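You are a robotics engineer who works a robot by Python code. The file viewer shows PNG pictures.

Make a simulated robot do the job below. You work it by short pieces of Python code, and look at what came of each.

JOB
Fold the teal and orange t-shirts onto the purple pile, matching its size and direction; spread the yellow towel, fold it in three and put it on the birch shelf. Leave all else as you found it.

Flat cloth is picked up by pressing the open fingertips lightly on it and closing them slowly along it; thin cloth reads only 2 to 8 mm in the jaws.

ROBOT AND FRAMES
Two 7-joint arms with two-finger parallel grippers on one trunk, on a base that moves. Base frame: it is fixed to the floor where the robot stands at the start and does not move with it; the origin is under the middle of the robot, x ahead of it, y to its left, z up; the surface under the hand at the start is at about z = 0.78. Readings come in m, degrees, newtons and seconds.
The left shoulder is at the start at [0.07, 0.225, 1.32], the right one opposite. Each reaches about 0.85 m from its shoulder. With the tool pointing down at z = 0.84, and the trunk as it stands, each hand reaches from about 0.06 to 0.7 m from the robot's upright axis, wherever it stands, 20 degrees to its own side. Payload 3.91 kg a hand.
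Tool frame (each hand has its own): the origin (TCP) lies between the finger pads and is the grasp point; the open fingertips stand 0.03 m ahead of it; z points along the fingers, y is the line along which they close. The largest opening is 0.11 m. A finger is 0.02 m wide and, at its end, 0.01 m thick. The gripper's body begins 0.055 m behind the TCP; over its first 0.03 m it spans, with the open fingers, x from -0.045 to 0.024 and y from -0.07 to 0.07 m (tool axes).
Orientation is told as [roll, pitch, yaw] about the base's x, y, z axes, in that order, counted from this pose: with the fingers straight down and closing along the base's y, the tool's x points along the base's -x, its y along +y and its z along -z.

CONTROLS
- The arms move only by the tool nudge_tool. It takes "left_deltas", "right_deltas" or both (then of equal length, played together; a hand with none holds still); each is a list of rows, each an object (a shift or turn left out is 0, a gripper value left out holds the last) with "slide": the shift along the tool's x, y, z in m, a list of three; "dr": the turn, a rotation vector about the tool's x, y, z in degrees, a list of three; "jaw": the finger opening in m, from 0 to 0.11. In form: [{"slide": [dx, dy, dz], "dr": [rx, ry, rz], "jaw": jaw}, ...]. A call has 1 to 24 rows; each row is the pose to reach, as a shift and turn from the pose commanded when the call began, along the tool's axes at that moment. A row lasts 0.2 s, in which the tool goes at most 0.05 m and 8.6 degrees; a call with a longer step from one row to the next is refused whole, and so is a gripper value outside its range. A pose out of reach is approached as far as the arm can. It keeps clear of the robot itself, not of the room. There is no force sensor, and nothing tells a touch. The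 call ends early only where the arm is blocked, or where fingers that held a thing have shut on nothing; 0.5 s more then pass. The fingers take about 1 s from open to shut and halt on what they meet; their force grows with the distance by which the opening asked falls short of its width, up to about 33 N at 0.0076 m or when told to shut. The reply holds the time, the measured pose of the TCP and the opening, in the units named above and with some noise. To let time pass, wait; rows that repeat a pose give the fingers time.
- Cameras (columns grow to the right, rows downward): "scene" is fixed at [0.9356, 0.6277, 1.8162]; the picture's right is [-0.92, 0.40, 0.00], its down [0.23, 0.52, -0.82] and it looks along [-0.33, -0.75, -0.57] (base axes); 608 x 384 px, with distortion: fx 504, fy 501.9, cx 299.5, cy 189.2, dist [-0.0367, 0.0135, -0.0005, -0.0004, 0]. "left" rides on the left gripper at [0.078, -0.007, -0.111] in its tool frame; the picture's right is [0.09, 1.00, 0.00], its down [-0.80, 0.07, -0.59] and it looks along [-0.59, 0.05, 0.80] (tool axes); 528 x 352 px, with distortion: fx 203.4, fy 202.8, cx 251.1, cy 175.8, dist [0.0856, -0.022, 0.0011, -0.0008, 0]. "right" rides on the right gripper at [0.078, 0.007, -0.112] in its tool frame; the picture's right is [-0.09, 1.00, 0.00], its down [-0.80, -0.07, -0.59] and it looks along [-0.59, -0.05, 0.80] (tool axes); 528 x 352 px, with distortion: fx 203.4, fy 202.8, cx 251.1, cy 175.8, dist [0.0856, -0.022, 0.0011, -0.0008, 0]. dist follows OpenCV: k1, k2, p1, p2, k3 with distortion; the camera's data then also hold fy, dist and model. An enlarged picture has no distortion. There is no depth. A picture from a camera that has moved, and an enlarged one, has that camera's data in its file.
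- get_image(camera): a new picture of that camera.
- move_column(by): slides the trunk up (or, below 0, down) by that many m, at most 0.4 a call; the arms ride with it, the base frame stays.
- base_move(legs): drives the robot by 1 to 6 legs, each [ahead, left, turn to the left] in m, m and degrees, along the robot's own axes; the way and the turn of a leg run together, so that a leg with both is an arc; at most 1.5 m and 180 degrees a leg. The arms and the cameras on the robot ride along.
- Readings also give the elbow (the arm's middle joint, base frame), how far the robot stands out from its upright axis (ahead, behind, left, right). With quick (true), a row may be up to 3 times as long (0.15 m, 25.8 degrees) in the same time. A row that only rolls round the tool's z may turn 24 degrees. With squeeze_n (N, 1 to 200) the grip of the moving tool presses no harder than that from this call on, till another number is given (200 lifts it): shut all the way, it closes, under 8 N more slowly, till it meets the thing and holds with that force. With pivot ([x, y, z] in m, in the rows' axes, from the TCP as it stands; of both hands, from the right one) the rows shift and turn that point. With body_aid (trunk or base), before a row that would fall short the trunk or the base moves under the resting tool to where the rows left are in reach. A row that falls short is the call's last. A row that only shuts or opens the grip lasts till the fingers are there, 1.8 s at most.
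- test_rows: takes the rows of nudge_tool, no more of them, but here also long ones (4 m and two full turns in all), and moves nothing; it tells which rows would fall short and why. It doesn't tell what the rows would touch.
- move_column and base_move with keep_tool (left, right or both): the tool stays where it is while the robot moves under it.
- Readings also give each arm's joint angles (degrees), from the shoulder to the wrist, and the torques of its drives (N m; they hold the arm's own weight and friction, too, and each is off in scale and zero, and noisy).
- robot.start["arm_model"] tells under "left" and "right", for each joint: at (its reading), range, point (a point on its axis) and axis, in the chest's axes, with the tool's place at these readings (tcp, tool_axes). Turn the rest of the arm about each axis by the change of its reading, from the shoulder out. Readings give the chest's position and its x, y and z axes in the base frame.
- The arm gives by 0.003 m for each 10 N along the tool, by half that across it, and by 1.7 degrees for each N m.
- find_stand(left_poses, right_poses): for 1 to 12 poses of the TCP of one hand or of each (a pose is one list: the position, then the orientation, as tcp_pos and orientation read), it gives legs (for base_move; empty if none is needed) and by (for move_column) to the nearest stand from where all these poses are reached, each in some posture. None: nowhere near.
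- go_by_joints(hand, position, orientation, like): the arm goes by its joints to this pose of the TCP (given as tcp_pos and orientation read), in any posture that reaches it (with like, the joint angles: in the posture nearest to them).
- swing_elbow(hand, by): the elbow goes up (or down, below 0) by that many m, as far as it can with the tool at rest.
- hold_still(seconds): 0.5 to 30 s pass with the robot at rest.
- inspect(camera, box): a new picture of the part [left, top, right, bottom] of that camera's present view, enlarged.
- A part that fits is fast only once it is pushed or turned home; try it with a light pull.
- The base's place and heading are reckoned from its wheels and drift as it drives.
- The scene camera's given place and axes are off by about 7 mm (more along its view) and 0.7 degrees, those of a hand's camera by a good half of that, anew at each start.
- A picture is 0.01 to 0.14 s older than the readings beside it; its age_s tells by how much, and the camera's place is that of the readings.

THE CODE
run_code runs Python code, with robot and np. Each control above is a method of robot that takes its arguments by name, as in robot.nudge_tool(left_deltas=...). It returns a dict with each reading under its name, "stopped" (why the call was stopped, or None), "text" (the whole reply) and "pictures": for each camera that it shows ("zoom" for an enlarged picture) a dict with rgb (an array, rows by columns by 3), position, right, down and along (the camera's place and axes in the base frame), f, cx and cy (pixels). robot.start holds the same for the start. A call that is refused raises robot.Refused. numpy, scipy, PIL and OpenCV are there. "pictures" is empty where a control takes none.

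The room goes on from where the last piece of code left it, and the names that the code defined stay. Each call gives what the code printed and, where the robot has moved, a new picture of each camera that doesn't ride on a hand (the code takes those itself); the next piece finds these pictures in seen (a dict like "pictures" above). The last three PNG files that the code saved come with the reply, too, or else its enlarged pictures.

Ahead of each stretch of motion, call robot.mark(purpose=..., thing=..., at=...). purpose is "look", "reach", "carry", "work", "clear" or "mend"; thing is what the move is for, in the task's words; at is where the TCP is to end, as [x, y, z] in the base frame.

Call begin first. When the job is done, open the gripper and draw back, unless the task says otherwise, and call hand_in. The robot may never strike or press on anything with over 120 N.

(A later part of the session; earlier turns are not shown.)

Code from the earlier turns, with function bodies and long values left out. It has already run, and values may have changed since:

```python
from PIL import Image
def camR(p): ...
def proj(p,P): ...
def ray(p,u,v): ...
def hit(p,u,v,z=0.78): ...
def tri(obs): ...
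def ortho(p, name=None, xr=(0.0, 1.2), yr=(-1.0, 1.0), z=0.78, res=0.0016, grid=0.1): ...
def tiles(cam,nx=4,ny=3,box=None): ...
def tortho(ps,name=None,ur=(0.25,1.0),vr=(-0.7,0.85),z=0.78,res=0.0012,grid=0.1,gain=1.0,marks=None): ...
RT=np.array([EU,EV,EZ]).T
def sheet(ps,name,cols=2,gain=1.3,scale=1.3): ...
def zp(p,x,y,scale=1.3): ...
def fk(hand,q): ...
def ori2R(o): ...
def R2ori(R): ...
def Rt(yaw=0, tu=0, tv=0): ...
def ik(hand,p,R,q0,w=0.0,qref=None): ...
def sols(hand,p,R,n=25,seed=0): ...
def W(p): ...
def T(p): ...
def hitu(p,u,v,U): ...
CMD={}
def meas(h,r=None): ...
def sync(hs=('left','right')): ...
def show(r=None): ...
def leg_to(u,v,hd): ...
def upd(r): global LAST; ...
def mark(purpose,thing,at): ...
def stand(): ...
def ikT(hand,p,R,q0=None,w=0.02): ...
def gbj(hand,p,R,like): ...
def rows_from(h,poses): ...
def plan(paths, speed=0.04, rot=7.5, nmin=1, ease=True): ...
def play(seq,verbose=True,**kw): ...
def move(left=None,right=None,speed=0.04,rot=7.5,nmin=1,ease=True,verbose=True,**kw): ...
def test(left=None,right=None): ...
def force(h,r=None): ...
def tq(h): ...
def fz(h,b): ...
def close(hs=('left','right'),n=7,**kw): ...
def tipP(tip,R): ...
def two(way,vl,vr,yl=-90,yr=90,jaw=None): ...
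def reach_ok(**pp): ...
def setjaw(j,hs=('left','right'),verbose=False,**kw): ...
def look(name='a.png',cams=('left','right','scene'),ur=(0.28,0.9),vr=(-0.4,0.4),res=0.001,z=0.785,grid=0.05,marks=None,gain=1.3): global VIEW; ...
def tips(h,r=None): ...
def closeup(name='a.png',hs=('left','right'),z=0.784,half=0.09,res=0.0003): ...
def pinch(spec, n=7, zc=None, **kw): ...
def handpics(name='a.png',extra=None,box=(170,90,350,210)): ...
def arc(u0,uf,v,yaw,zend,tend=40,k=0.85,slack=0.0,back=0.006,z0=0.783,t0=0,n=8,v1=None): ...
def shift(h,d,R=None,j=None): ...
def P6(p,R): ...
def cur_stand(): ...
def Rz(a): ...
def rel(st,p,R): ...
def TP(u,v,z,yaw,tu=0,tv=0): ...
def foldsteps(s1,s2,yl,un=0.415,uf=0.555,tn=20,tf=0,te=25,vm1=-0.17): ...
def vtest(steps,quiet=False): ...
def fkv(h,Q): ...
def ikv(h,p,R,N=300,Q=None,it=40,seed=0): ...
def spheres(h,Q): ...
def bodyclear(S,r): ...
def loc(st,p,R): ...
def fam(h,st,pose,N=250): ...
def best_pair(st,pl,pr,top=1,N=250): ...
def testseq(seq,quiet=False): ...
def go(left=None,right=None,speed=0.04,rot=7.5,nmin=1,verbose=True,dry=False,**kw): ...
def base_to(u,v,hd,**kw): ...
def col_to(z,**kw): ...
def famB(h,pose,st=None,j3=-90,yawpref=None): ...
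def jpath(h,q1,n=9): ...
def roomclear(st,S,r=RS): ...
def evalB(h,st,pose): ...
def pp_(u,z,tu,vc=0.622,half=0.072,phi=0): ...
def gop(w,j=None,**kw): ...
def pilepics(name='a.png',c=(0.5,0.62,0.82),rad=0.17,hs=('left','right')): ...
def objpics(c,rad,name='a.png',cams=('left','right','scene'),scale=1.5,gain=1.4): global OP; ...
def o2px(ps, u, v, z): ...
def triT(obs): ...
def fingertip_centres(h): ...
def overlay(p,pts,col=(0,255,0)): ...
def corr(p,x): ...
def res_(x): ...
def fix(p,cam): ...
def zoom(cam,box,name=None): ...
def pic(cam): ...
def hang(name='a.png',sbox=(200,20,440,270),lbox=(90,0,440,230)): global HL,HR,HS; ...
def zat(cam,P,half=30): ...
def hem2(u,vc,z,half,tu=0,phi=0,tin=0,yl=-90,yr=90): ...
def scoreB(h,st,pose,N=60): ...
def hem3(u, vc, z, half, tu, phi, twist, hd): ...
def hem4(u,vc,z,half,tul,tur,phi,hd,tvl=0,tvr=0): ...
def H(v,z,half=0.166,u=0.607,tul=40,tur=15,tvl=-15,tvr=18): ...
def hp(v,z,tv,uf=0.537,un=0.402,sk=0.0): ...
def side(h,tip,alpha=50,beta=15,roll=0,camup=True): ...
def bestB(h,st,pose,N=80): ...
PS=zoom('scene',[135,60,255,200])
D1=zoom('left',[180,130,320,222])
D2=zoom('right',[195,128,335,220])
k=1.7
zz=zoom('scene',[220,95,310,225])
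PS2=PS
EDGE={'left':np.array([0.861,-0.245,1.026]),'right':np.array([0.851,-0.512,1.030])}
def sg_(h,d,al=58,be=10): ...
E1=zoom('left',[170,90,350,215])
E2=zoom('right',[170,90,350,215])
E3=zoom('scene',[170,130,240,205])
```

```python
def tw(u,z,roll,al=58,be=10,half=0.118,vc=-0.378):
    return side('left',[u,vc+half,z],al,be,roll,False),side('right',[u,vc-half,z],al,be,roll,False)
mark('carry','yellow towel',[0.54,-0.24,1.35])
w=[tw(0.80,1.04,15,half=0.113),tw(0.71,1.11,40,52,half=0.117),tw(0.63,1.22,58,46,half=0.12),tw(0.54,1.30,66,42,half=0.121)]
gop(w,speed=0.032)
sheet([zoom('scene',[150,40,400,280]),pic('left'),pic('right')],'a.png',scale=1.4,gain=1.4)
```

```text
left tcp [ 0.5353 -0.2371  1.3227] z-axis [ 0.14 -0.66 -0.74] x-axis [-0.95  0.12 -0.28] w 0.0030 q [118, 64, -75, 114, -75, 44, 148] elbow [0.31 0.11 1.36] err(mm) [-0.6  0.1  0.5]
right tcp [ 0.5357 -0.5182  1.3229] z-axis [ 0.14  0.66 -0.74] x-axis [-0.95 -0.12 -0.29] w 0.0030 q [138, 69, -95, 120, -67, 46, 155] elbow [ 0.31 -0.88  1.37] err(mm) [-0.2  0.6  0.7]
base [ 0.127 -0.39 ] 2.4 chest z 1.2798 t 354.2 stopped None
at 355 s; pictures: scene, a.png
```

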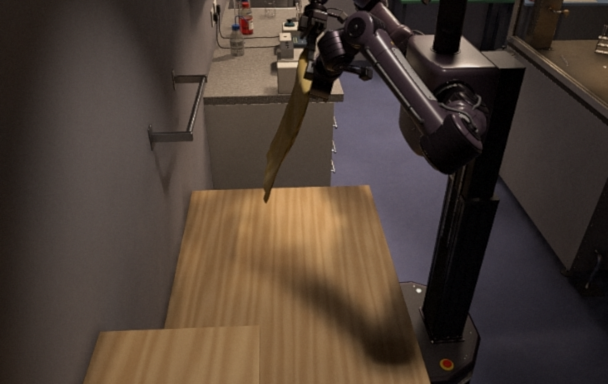

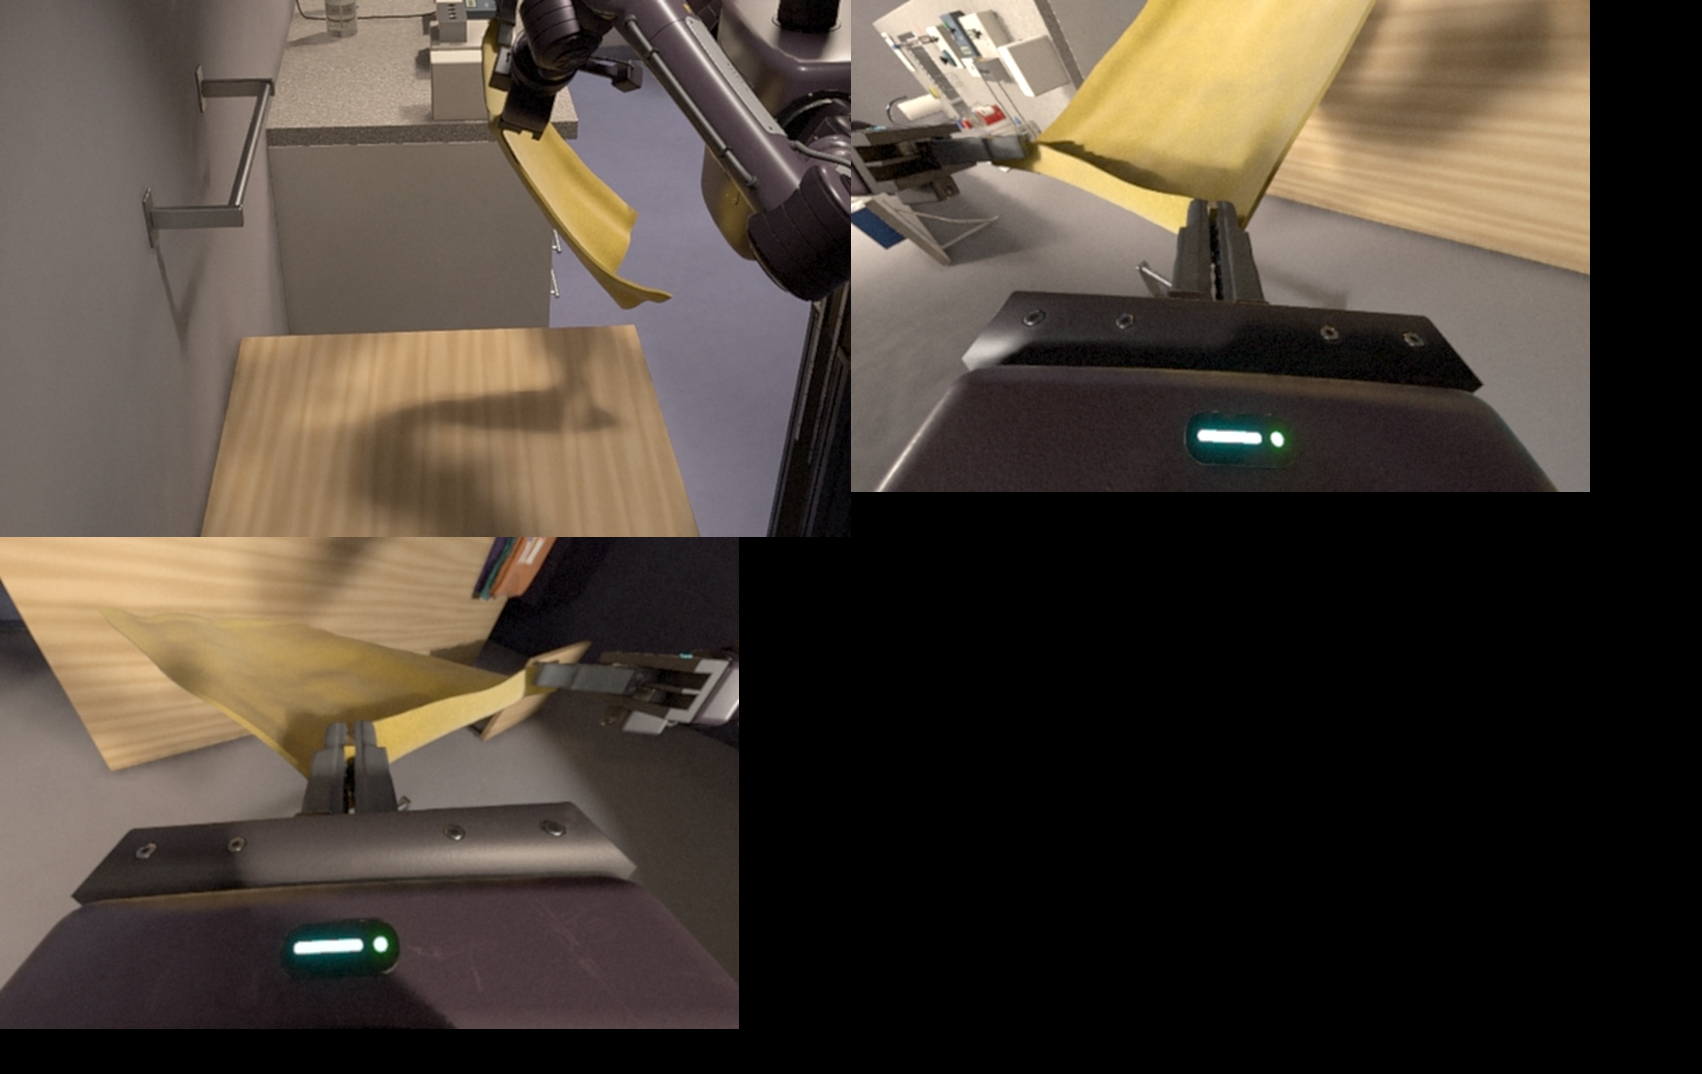

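```python
mark('work','yellow towel',[0.76,-0.22,1.28])
gop([tw(0.765,1.255,60,42,half=0.123,vc=-0.36)],speed=0.02)
upd(robot.hold_still(seconds=1.5))
F1=zoom('scene',[150,60,330,270]); F2=pic('left'); F3=pic('right'); F4=zoom('scene',[150,60,330,270])
sheet([F1,F2,F3,F4],'a.png',scale=1.4,gain=1.4)
```

```text
left tcp [ 0.7585 -0.2181  1.2775] z-axis [ 0.21 -0.66 -0.72] x-axis [-0.92  0.12 -0.38] w 0.0030 q [116, 37, -97, 65, -69, 44, 117] elbow [0.41 0.01 1.39] err(mm) [ 0.  -0.8  0.9]
right tcp [ 0.7581 -0.5003  1.2773] z-axis [ 0.21  0.66 -0.72] x-axis [-0.92 -0.12 -0.38] w 0.0030 q [123, 42, -108, 77, -54, 44, 133] elbow [ 0.42 -0.79  1.4 ] err(mm) [-0.4  2.4  0.7]
base [ 0.127 -0.39 ] 2.4 chest z 1.2802 t 358.1 stopped None
at 360 s; pictures: scene, a.png
```

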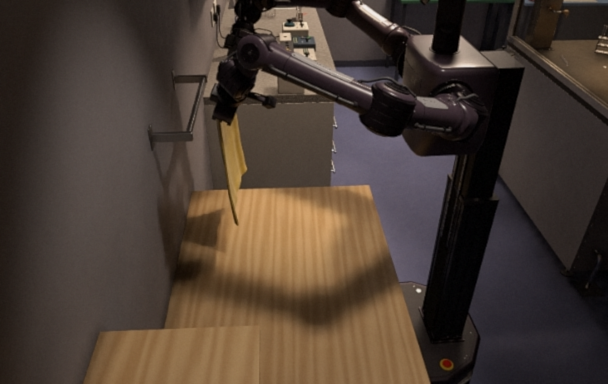

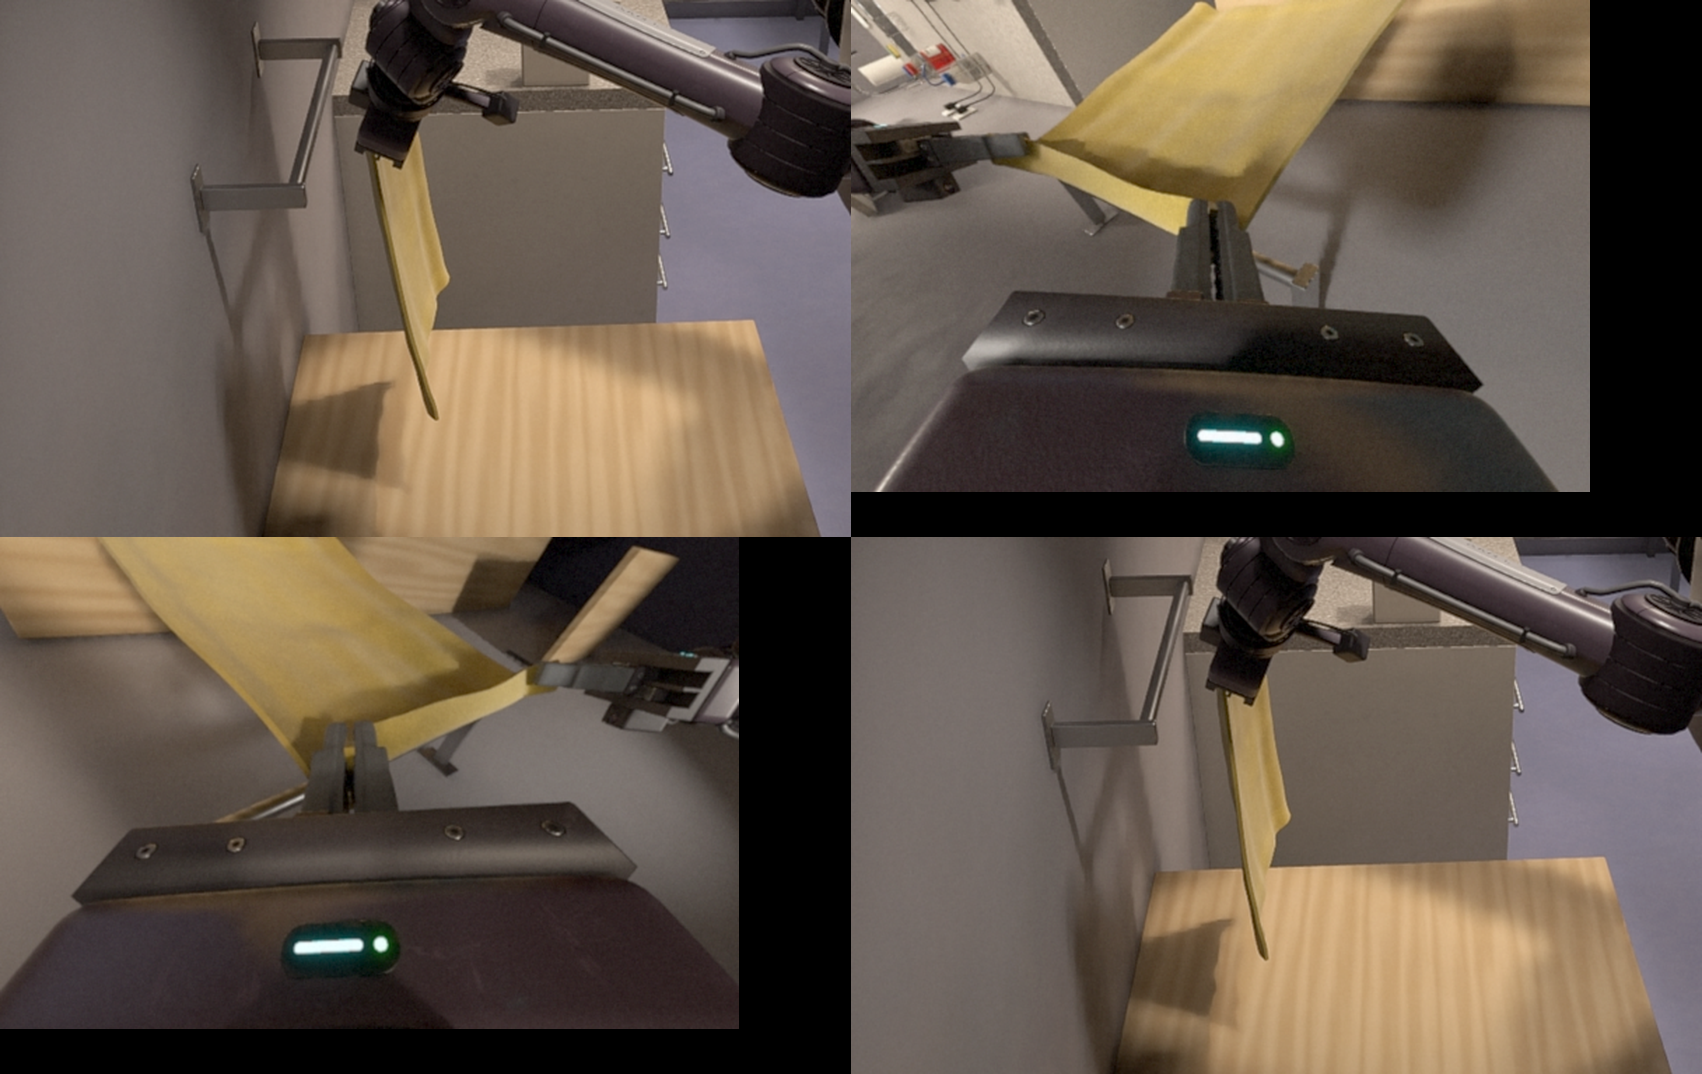

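```python
def hitv(p,u,v,V):
    r=ray(p,u,v)@RT; o=T(p['position']); return o+r*(V-o[1])/r[1]
X=hitv(F1,435/1.4,418/1.4,-0.225); print(X)
zc=1.255-(X[2]-0.783); print(zc)
L=zc-0.783
u0=0.79
w=[tw(u0,zc+0.005,58,42,half=0.123,vc=-0.36),tw(u0-0.04,zc-0.025,58,42,half=0.123,vc=-0.36),tw(u0-0.2,zc-0.18,62,40,half=0.123,vc=-0.36),tw(u0-0.34,zc-0.315,66,38,half=0.123,vc=-0.36),tw(u0-L-0.018,0.802,70,36,half=0.123,vc=-0.36)]
print(w[-1][0][0])
if gop(w,dry=True):
    mark('work','yellow towel',w[-1][0][0])
    gop(w,speed=0.033)
look(ur=(0.28,0.9),vr=(-0.6,-0.1),cams=('scene',),z=0.785,res=0.0007)
```

```text
[ 0.74230406 -0.225       0.92414693]
1.1138530675569895
[ 0.43786732 -0.21963434  0.82624207]
left tcp [ 0.4381 -0.2199  0.8272] z-axis [ 0.11 -0.58 -0.81] x-axis [-0.97  0.1  -0.21] w 0.0030 q [62, 70, -112, 118, -23, -2, 109] elbow [0.28 0.12 1.22] err(mm) [ 0.3 -0.3  1. ]
right tcp [ 0.4389 -0.4975  0.8272] z-axis [ 0.11  0.59 -0.8 ] x-axis [-0.97 -0.11 -0.21] w 0.0030 q [67, 66, -122, 121, -14, -9, 115] elbow [ 0.34 -0.87  1.22] err(mm) [1.  2.9 1. ]
base [ 0.127 -0.39 ] 2.4 chest z 1.2791 t 366.9 stopped None
at 367 s; pictures: scene, a.png
```

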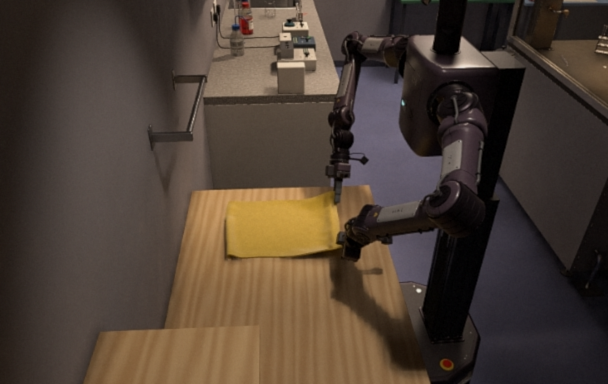

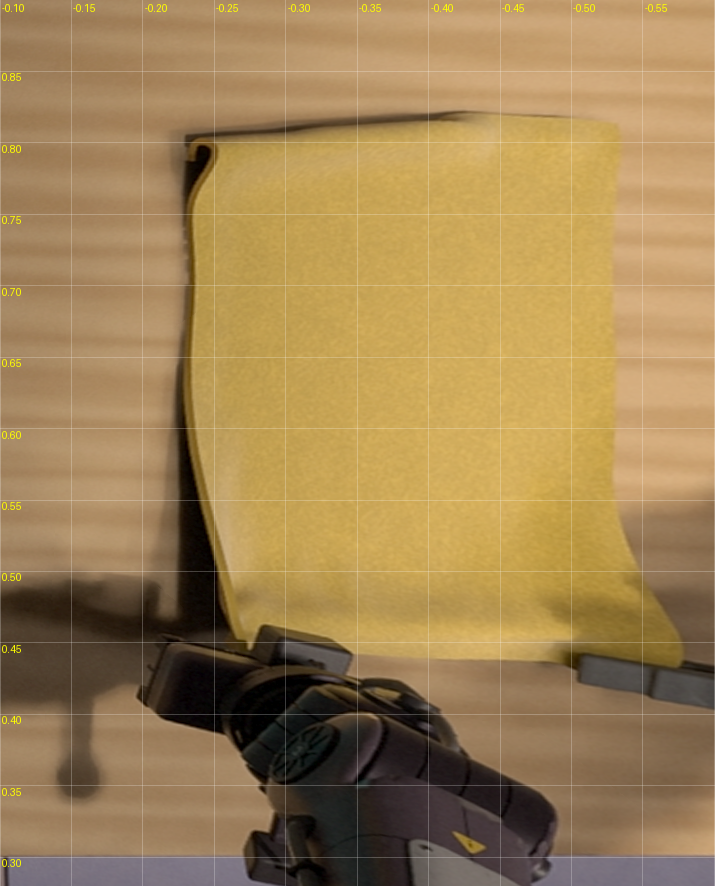

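```python
show()
```

```text
left tcp [ 0.4381 -0.2199  0.8272] z-axis [ 0.11 -0.58 -0.81] x-axis [-0.97  0.1  -0.21] w 0.0030 q [62, 70, -112, 118, -23, -2, 109] elbow [0.28 0.12 1.22] err(mm) [ 0.3 -0.3  1. ]
right tcp [ 0.4389 -0.4975  0.8272] z-axis [ 0.11  0.59 -0.8 ] x-axis [-0.97 -0.11 -0.21] w 0.0030 q [67, 66, -122, 121, -14, -9, 115] elbow [ 0.34 -0.87  1.22] err(mm) [1.  2.9 1. ]
base [ 0.127 -0.39 ] 2.4 chest z 1.2791 t 366.9 stopped None
at 367 s; pictures: none, as the robot has not moved
```

```python
look('a.png',cams=('left','right','scene'),ur=(0.3,0.95),vr=(-0.65,-0.1),res=0.001,z=0.783)
ims=[Image.fromarray(robot.get_image(camera=c)['pictures'][c]['rgb']) for c in ('left','right')]
S=Image.new('RGB',(1056,352)); S.paste(ims[0],(0,0)); S.paste(ims[1],(528,0)); S=S.resize((1584,528)); S.save('b.png')
```

```text
at 367 s; pictures: a.png, b.png
```

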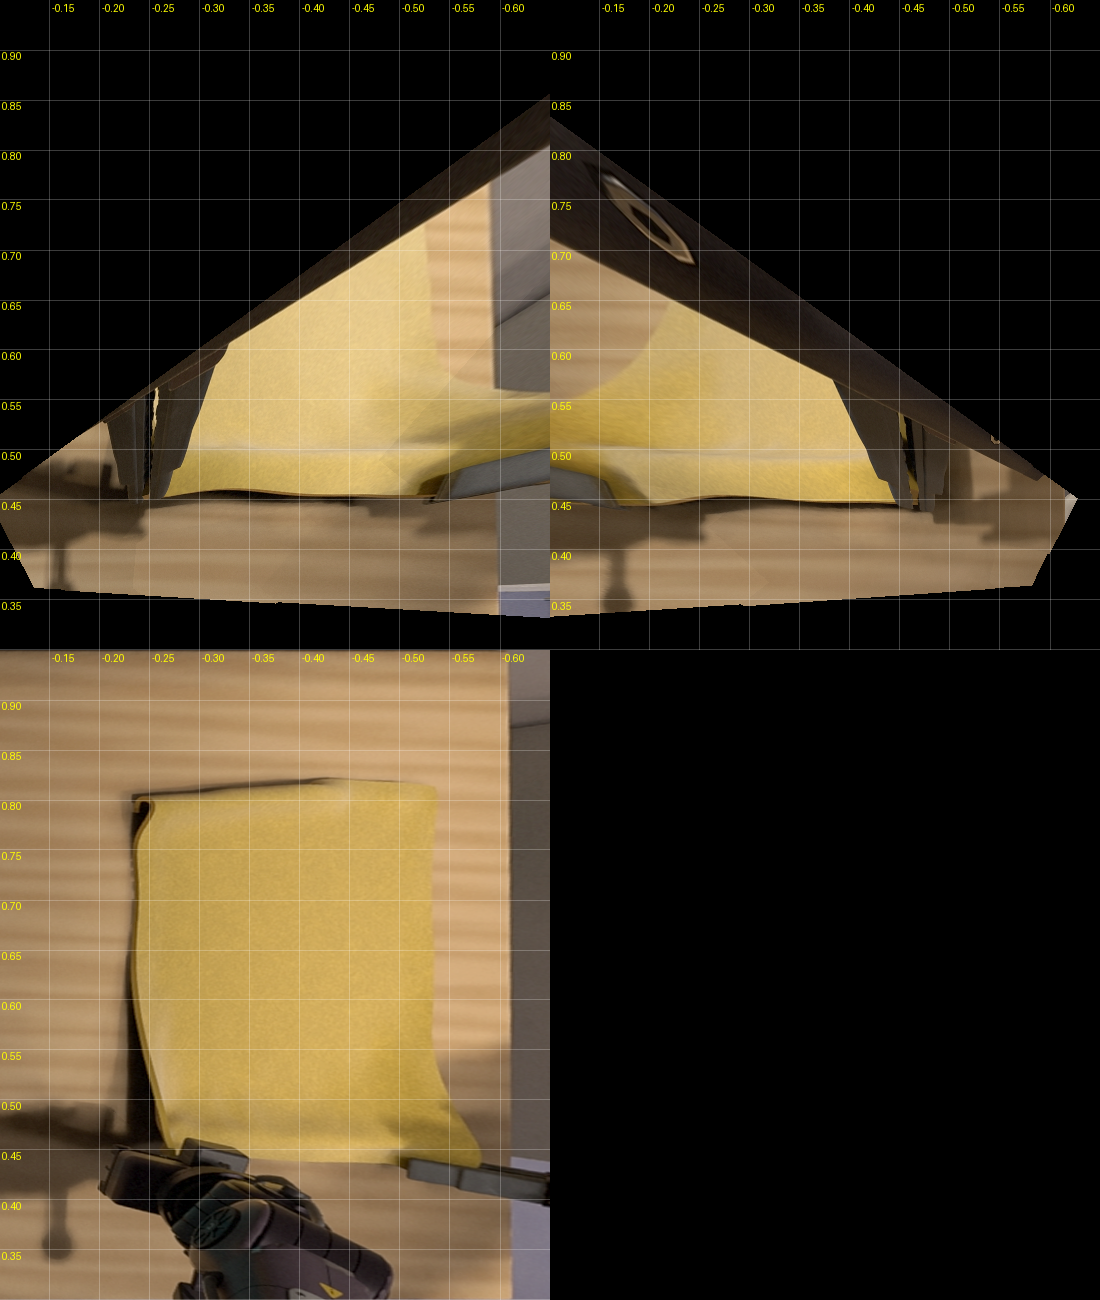

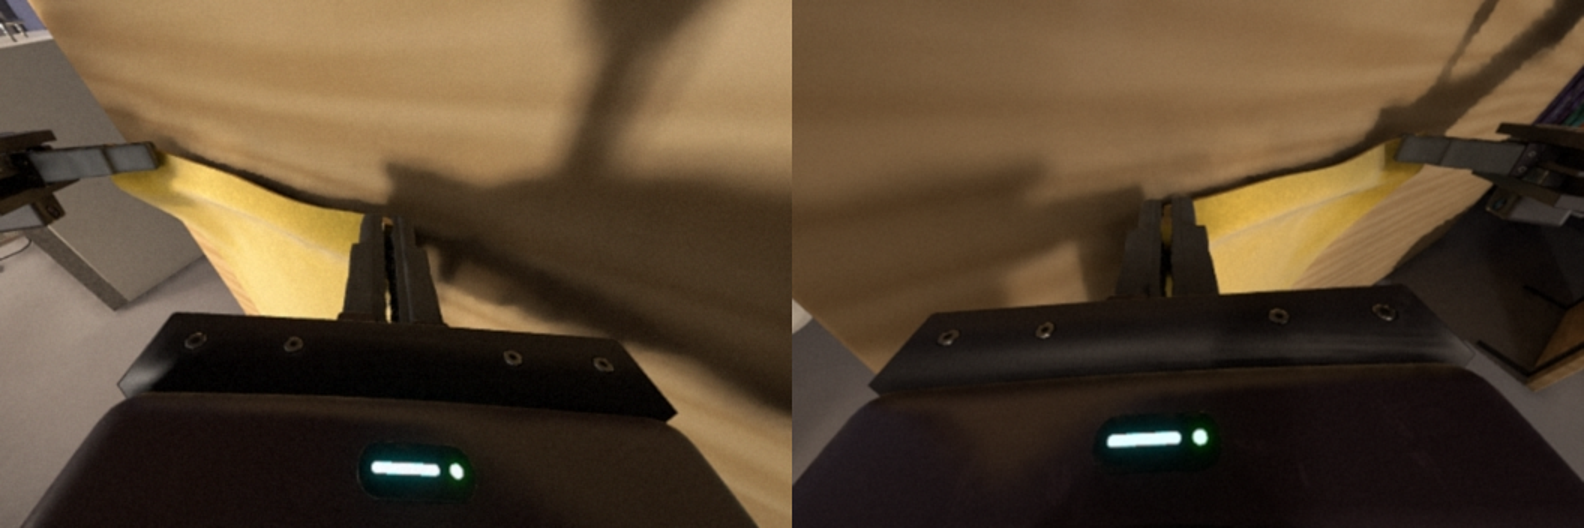

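```python
a=zat('scene',[0.80,-0.25,0.79],16); b=zat('scene',[0.63,-0.37,0.79],55)
sheet([a,b],'a.png',cols=1,scale=1.6)
```

```text
at 367 s; pictures: a.png
```

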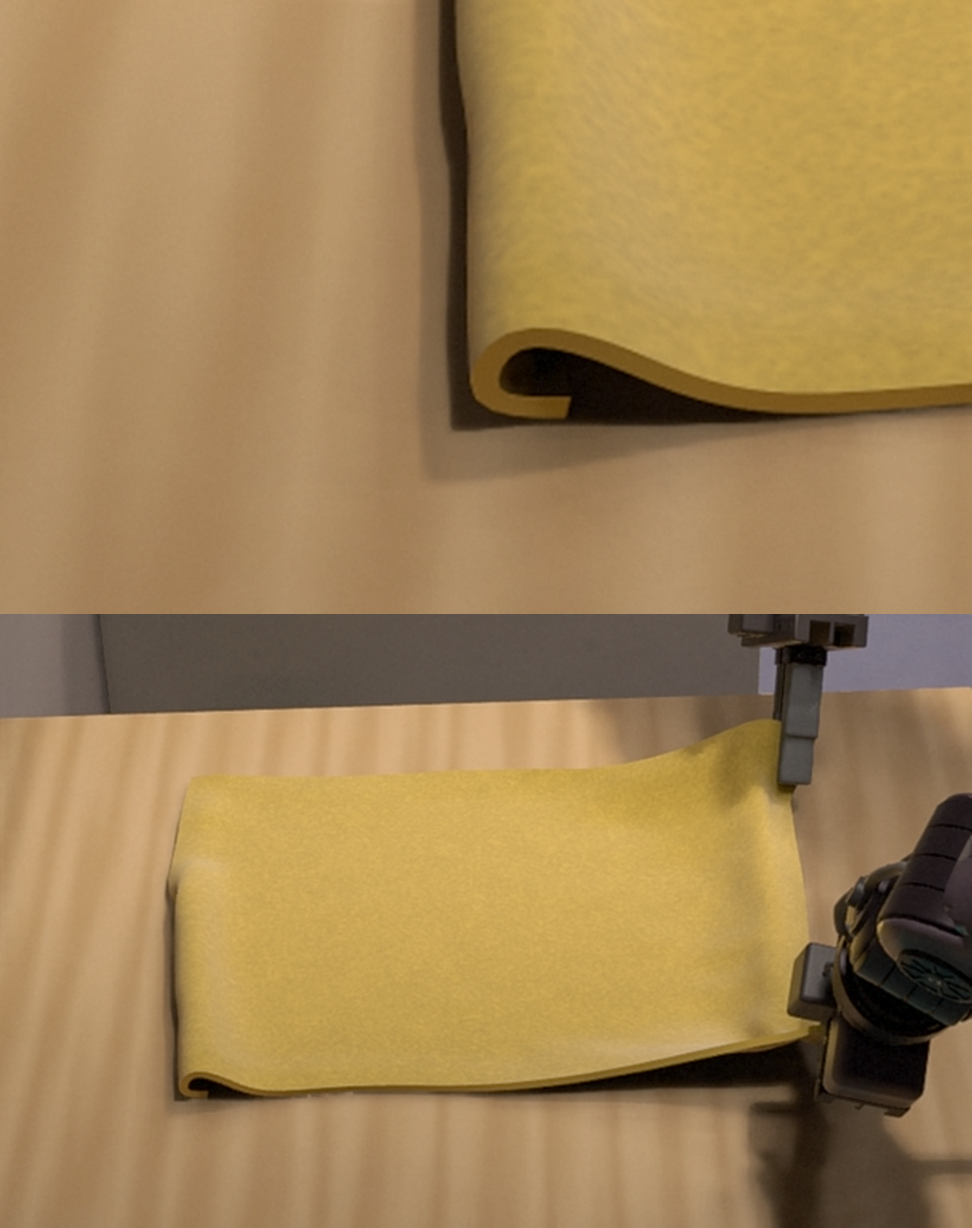

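```python
for u in (0.39,0.375,0.365,0.355):
    print(u, gop([tw(u,0.802,70,70,36,half=0.123,vc=-0.36)],speed=0.015,dry=True))
print(tw(0.441,0.802,70,70,36,half=0.123,vc=-0.36)[0][0], CMD['left'][0])
print(tw(0.441,0.802,70,70,36,half=0.123,vc=-0.36)[0][1].round(2), CMD['left'][1].round(2))
print(tw(0.441,0.802,70,36,half=0.123,vc=-0.36)[0][1].round(2))
print(tw(0.441,0.802,70,half=0.123,vc=-0.36,be=36)[0][1].round(2))
```

```text
0.39 True
0.375 True
0.365 True
0.355 True
[ 0.45473101 -0.21419318  0.81583142] [ 0.43786732 -0.21963434  0.82624207]
[[-0.83  0.32 -0.46]
 [ 0.55  0.34 -0.76]
 [-0.09 -0.88 -0.46]] [[-0.97  0.2   0.11]
 [ 0.1   0.81 -0.58]
 [-0.2  -0.55 -0.81]]
[[-0.97  0.2   0.11]
 [ 0.1   0.81 -0.58]
 [-0.2  -0.55 -0.81]]
[[-0.87  0.29 -0.41]
 [ 0.5   0.53 -0.69]
 [ 0.02 -0.8  -0.6 ]]
at 367 s; pictures: scene
```

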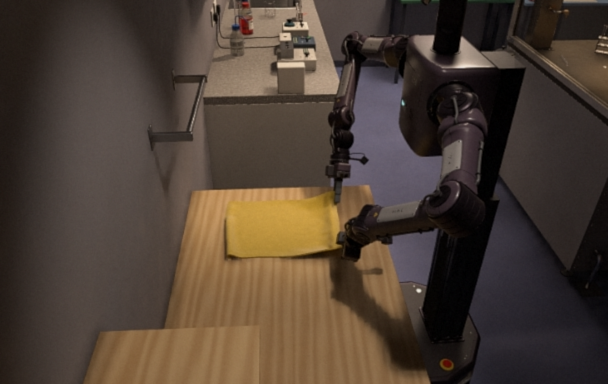

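```python
ok={u:gop([tw(u,0.802,70,36,half=0.123,vc=-0.36)],speed=0.015,dry=True) for u in (0.39,0.378,0.368)}
print(ok)
if ok[0.368]:
    mark('work','yellow towel',[0.368,-0.36,0.827])
    gop([tw(0.368,0.802,70,36,half=0.123,vc=-0.36)],speed=0.013)
    a=zat('scene',[0.75,-0.25,0.79],20); b=zat('scene',[0.58,-0.37,0.79],60)
    sheet([a,b],'a.png',cols=1,scale=1.6)
```

```text
{0.39: True, 0.378: True, 0.368: True}
left tcp [ 0.3647 -0.2202  0.8277] z-axis [ 0.11 -0.58 -0.81] x-axis [-0.97  0.1  -0.21] w 0.0030 q [57, 77, -117, 126, -16, -7, 101] elbow [0.24 0.13 1.23] err(mm) [-0.  -0.6  1.5]
right tcp [ 0.3648 -0.4972  0.8278] z-axis [ 0.11  0.59 -0.8 ] x-axis [-0.97 -0.1  -0.21] w 0.0030 q [57, 71, -124, 128, -7, -16, 105] elbow [ 0.31 -0.88  1.21] err(mm) [0.1 3.1 1.6]
base [ 0.127 -0.39 ] 2.4 chest z 1.2805 t 368.8 stopped None
at 369 s; pictures: scene, a.png
```

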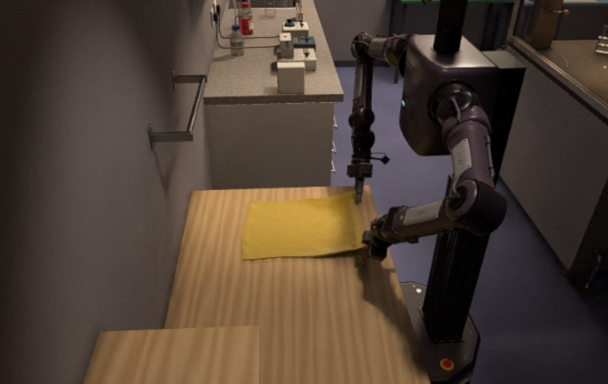

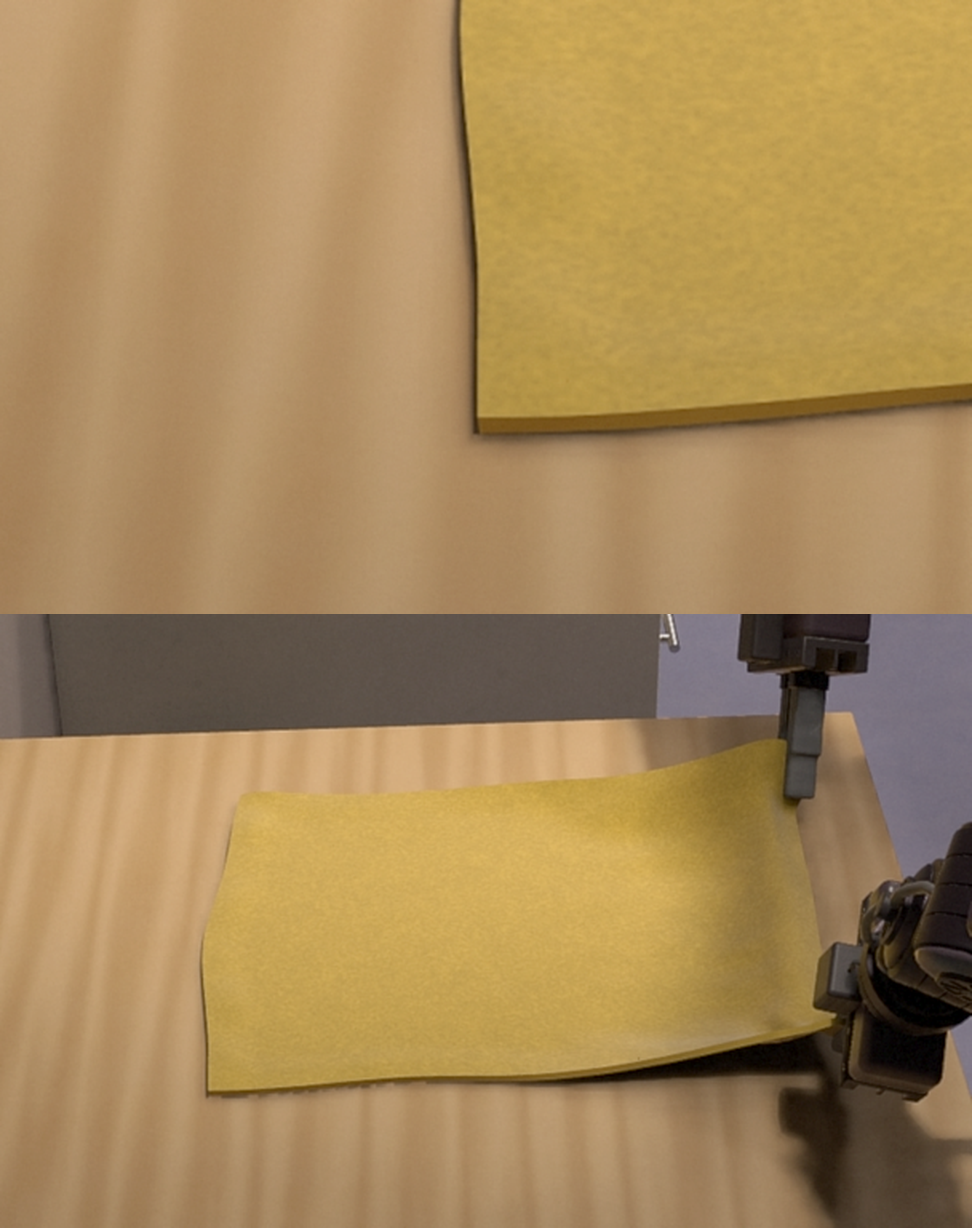

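```python
def back(h,d,du=0,j=None):
    p,R=CMD[h]; return (p-R[:,2]*d+np.array([du,0,0]),R,j)
vl,vr=-0.252,-0.497
L=[back('left',0.03,-0.012),TP(0.37,-0.225,0.87,-45,0,-15),TP(0.385,vl,0.86,-90,0),TP(0.385,vl,0.78,-90,2)]
Rr=[back('right',0.03,-0.012),TP(0.37,-0.515,0.87,45,0,15),TP(0.385,vr,0.86,90,0),TP(0.385,vr,0.78,90,2)]
print(go(left=L,right=Rr,dry=True))
```

```text
True
at 369 s; pictures: scene
```

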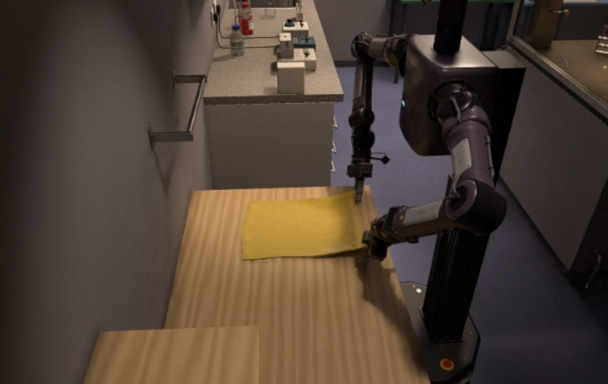

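```python
mark('clear','yellow towel',[0.37,-0.24,0.91])
setjaw(0.026)
L=[back('left',0.028,-0.016),TP(0.36,-0.222,0.865,-40,0,-18)+(0.032,),TP(0.372,-0.245,0.875,-90,1)+(0.04,)]
Rr=[back('right',0.028,-0.016),TP(0.36,-0.50,0.865,40,0,18)+(0.032,),TP(0.372,-0.49,0.875,90,1)+(0.04,)]
go(left=L,right=Rr,speed=0.025)
look('a.png',cams=('left','right','scene'),ur=(0.28,0.85),vr=(-0.62,-0.12),res=0.001,z=0.783)
```

```text
left tcp [ 0.3713 -0.2435  0.9064] z-axis [ 0.02  0.   -1.  ] x-axis [0.01 1.   0.  ] w 0.0400 q [85, 39, -115, 138, -73, -24, 94] elbow [0.43 0.02 1.25] err(mm) [-0.1  1.5  1.4]
right tcp [ 0.3715 -0.4891  0.9058] z-axis [ 0.02 -0.   -1.  ] x-axis [-0. -1.  0.] w 0.0400 q [86, 32, -116, 137, -73, -24, 106] elbow [ 0.48 -0.74  1.25] err(mm) [-0.   0.9  0.8]
base [ 0.127 -0.39 ] 2.4 chest z 1.2798 t 373.4 stopped None
at 373 s; pictures: scene, a.png
```

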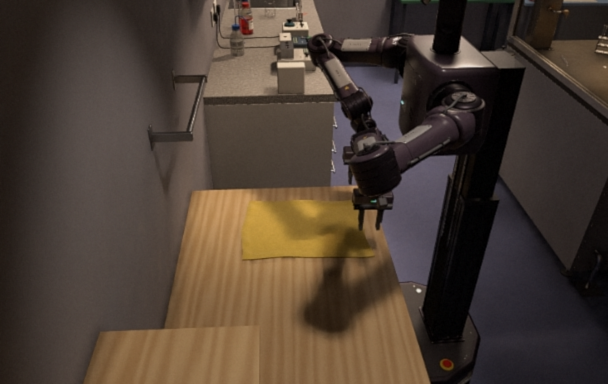

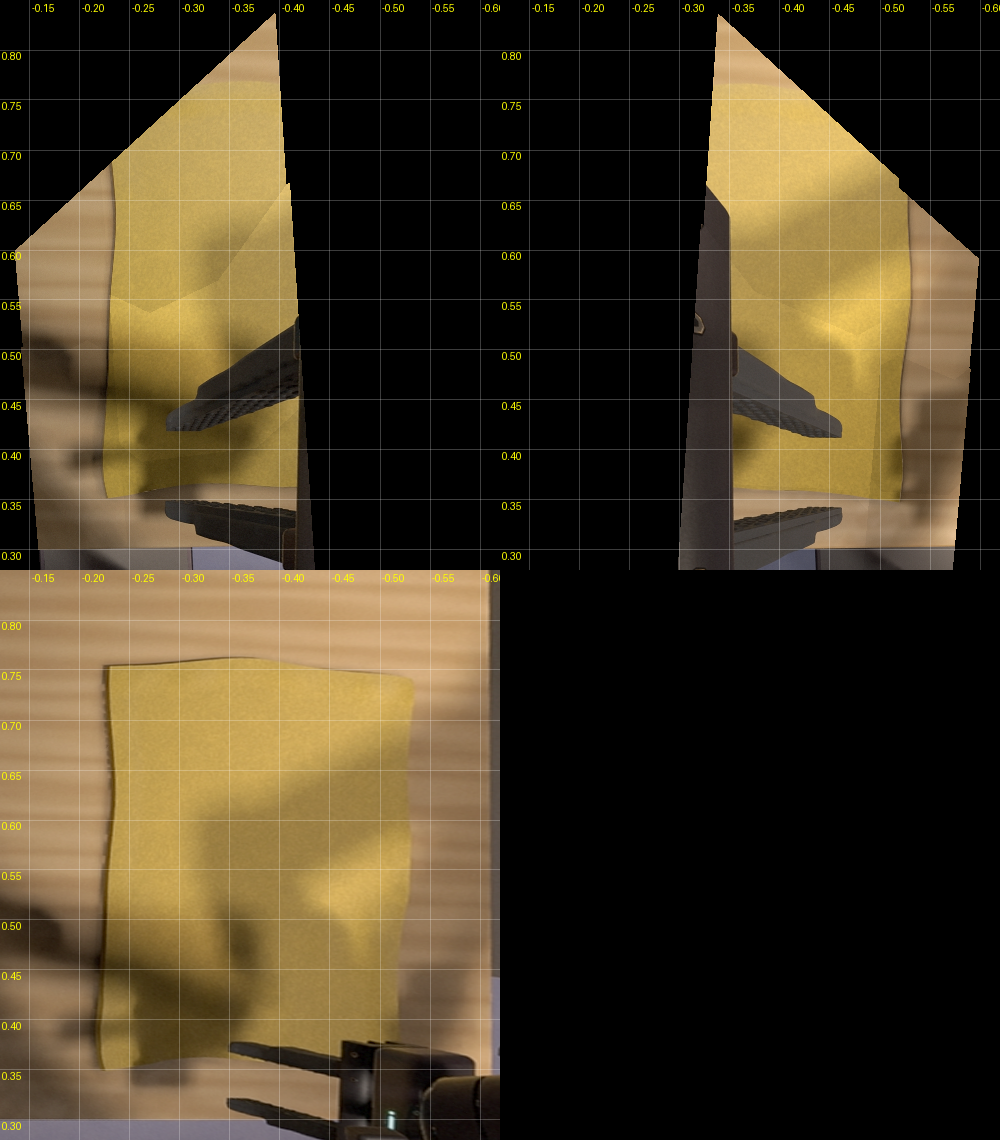

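```python
upd(robot.hold_still(seconds=1.5))
vl,vr=-0.257,-0.491
mark('reach','yellow towel',[0.36,vl,0.81])
go(left=[TP(0.3605,vl,0.80,-90,3),TP(0.3605,vl,0.779,-90,3)],right=[TP(0.3575,vr,0.80,90,3),TP(0.3575,vr,0.779,90,3)],speed=0.022)
closeup('a.png')
print(go(left=arc(0.377,0.476,vl,-90,0.798,tend=-36,back=0.009,t0=3),right=arc(0.374,0.472,vr,90,0.798,tend=-36,back=0.009,t0=3),dry=True))
```

```text
left tcp [ 0.3584 -0.2554  0.8117] z-axis [ 0.06  0.01 -1.  ] x-axis [0.   1.   0.01] w 0.0400 q [72, 33, -124, 124, -60, -39, 83] elbow [0.43 0.   1.19] err(mm) [-0.5  1.6  2.7]
right tcp [ 0.3556 -0.4903  0.8119] z-axis [ 0.06 -0.   -1.  ] x-axis [-0. -1. -0.] w 0.0400 q [73, 29, -126, 125, -59, -40, 93] elbow [ 0.47 -0.73  1.19] err(mm) [-0.4  0.7  2.9]
base [ 0.127 -0.39 ] 2.4 chest z 1.2804 t 376.4 stopped None
TEST(9 rows): left hand would fall short: row 9 (row 9: joint 3 at its end (1 is at the shoulder); short by 0.003 m and 0.0 degrees; the last pose is in reach with the trunk moved by -0.05 m; with body_aid the robot looks for a place from which the rows are in reach)
False
at 376 s; pictures: scene, a.png
```

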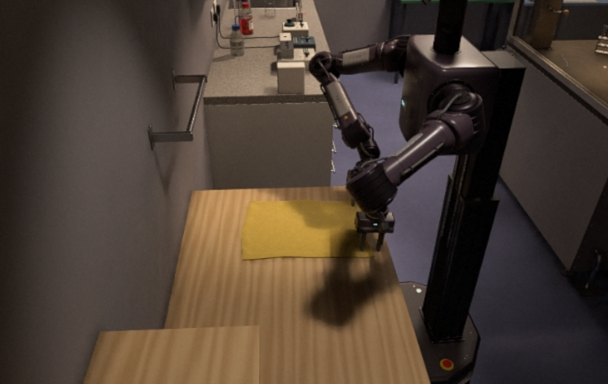

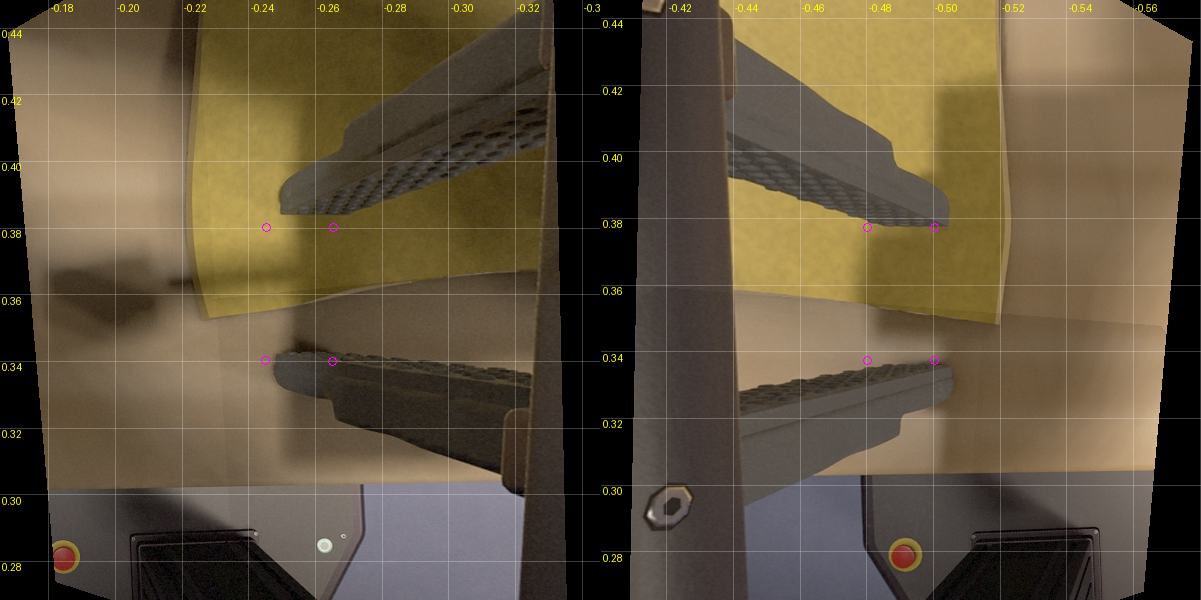

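```python
pinch({'left':[1,0,0],'right':[1,0,0]},n=7)
handpics('a.png')
for te in (-34,-32,-30,-27):
    print(te,go(left=arc(0.378,0.476,vl,-90,0.797,tend=te,back=0.009,t0=3),right=arc(0.375,0.472,vr,90,0.797,tend=te,back=0.009,t0=3),dry=True,speed=0.028))
```

```text
left tcp [ 0.3742 -0.2564  0.8126] z-axis [ 0.05  0.   -1.  ] x-axis [0. 1. 0.] w 0.0074 q [73, 34, -122, 122, -60, -37, 81] elbow [0.43 0.   1.19] err(mm) [-2.2  0.6  3.8]
right tcp [ 0.371  -0.4895  0.8128] z-axis [ 0.05  0.01 -1.  ] x-axis [-0.   -1.   -0.01] w 0.0056 q [75, 30, -125, 124, -59, -37, 90] elbow [ 0.47 -0.73  1.2 ] err(mm) [-2.5  1.5  4. ]
base [ 0.127 -0.39 ] 2.4 chest z 1.2799 t 379.0 stopped None
-34 True
-32 True
-30 True
-27 True
at 379 s; pictures: scene, a.png
```

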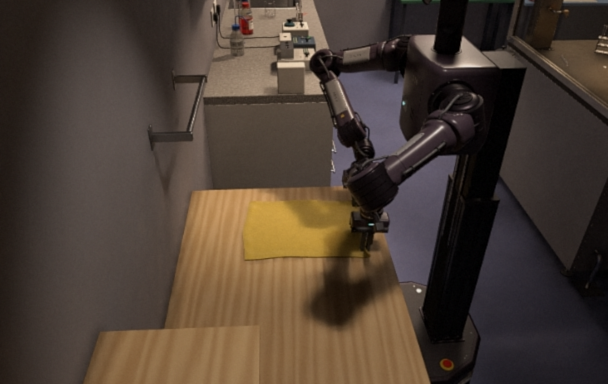

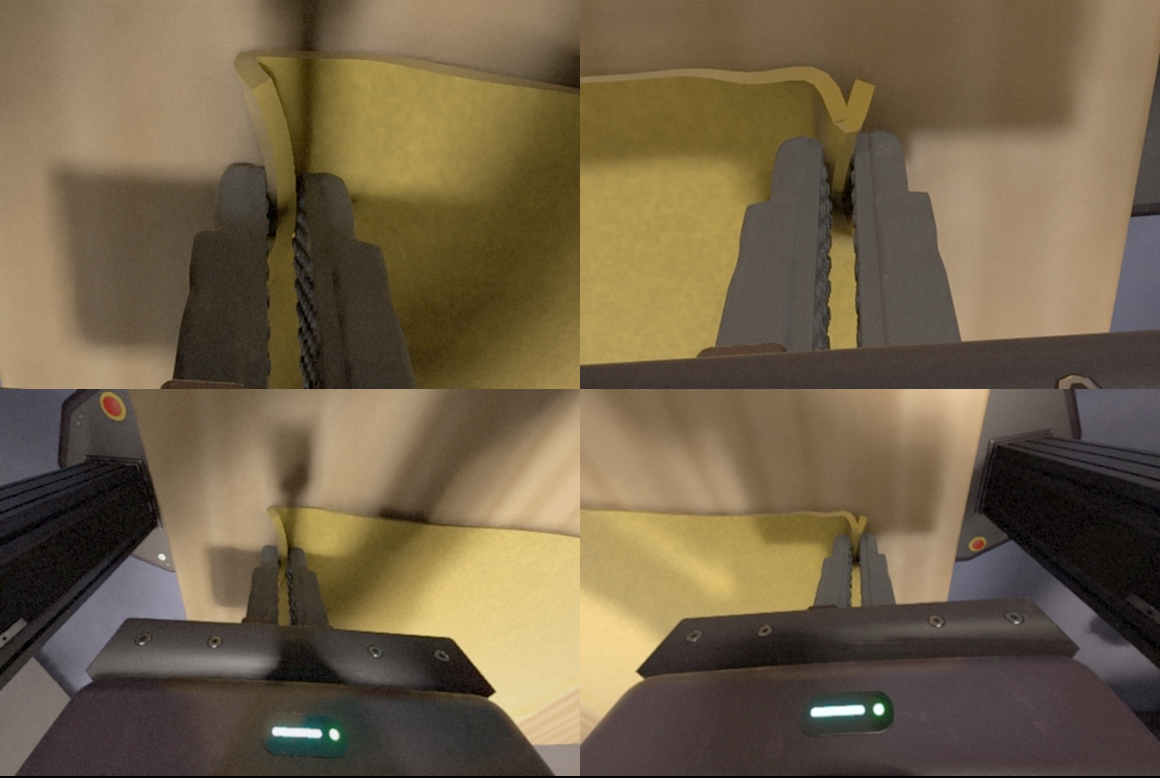

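```python
mark('work','yellow towel',[0.585,vl,0.822])
go(left=arc(0.378,0.476,vl,-90,0.797,tend=-33,back=0.009,t0=3),right=arc(0.375,0.472,vr,90,0.797,tend=-33,back=0.009,t0=3),speed=0.024)
look('a.png',cams=('left','right','scene'),ur=(0.35,0.85),vr=(-0.62,-0.12),res=0.001,z=0.783)
handpics('b.png')
```

```text
left tcp [ 0.581  -0.256   0.8227] z-axis [-0.54 -0.   -0.84] x-axis [-0.  1. -0.] w 0.0026 q [80, -2, -135, 43, -76, 47, 40] elbow [ 0.48 -0.17  1.21] err(mm) [-0.4  1.   0.5]
right tcp [ 0.5762 -0.4899  0.8226] z-axis [-0.54  0.   -0.84] x-axis [-0. -1. -0.] w 0.0052 q [80, 6, -128, 53, -74, 40, 47] elbow [ 0.5  -0.61  1.22] err(mm) [-0.2  1.1  0.4]
base [ 0.127 -0.39 ] 2.4 chest z 1.2799 t 383.0 stopped None
at 383 s; pictures: scene, a.png, b.png
```

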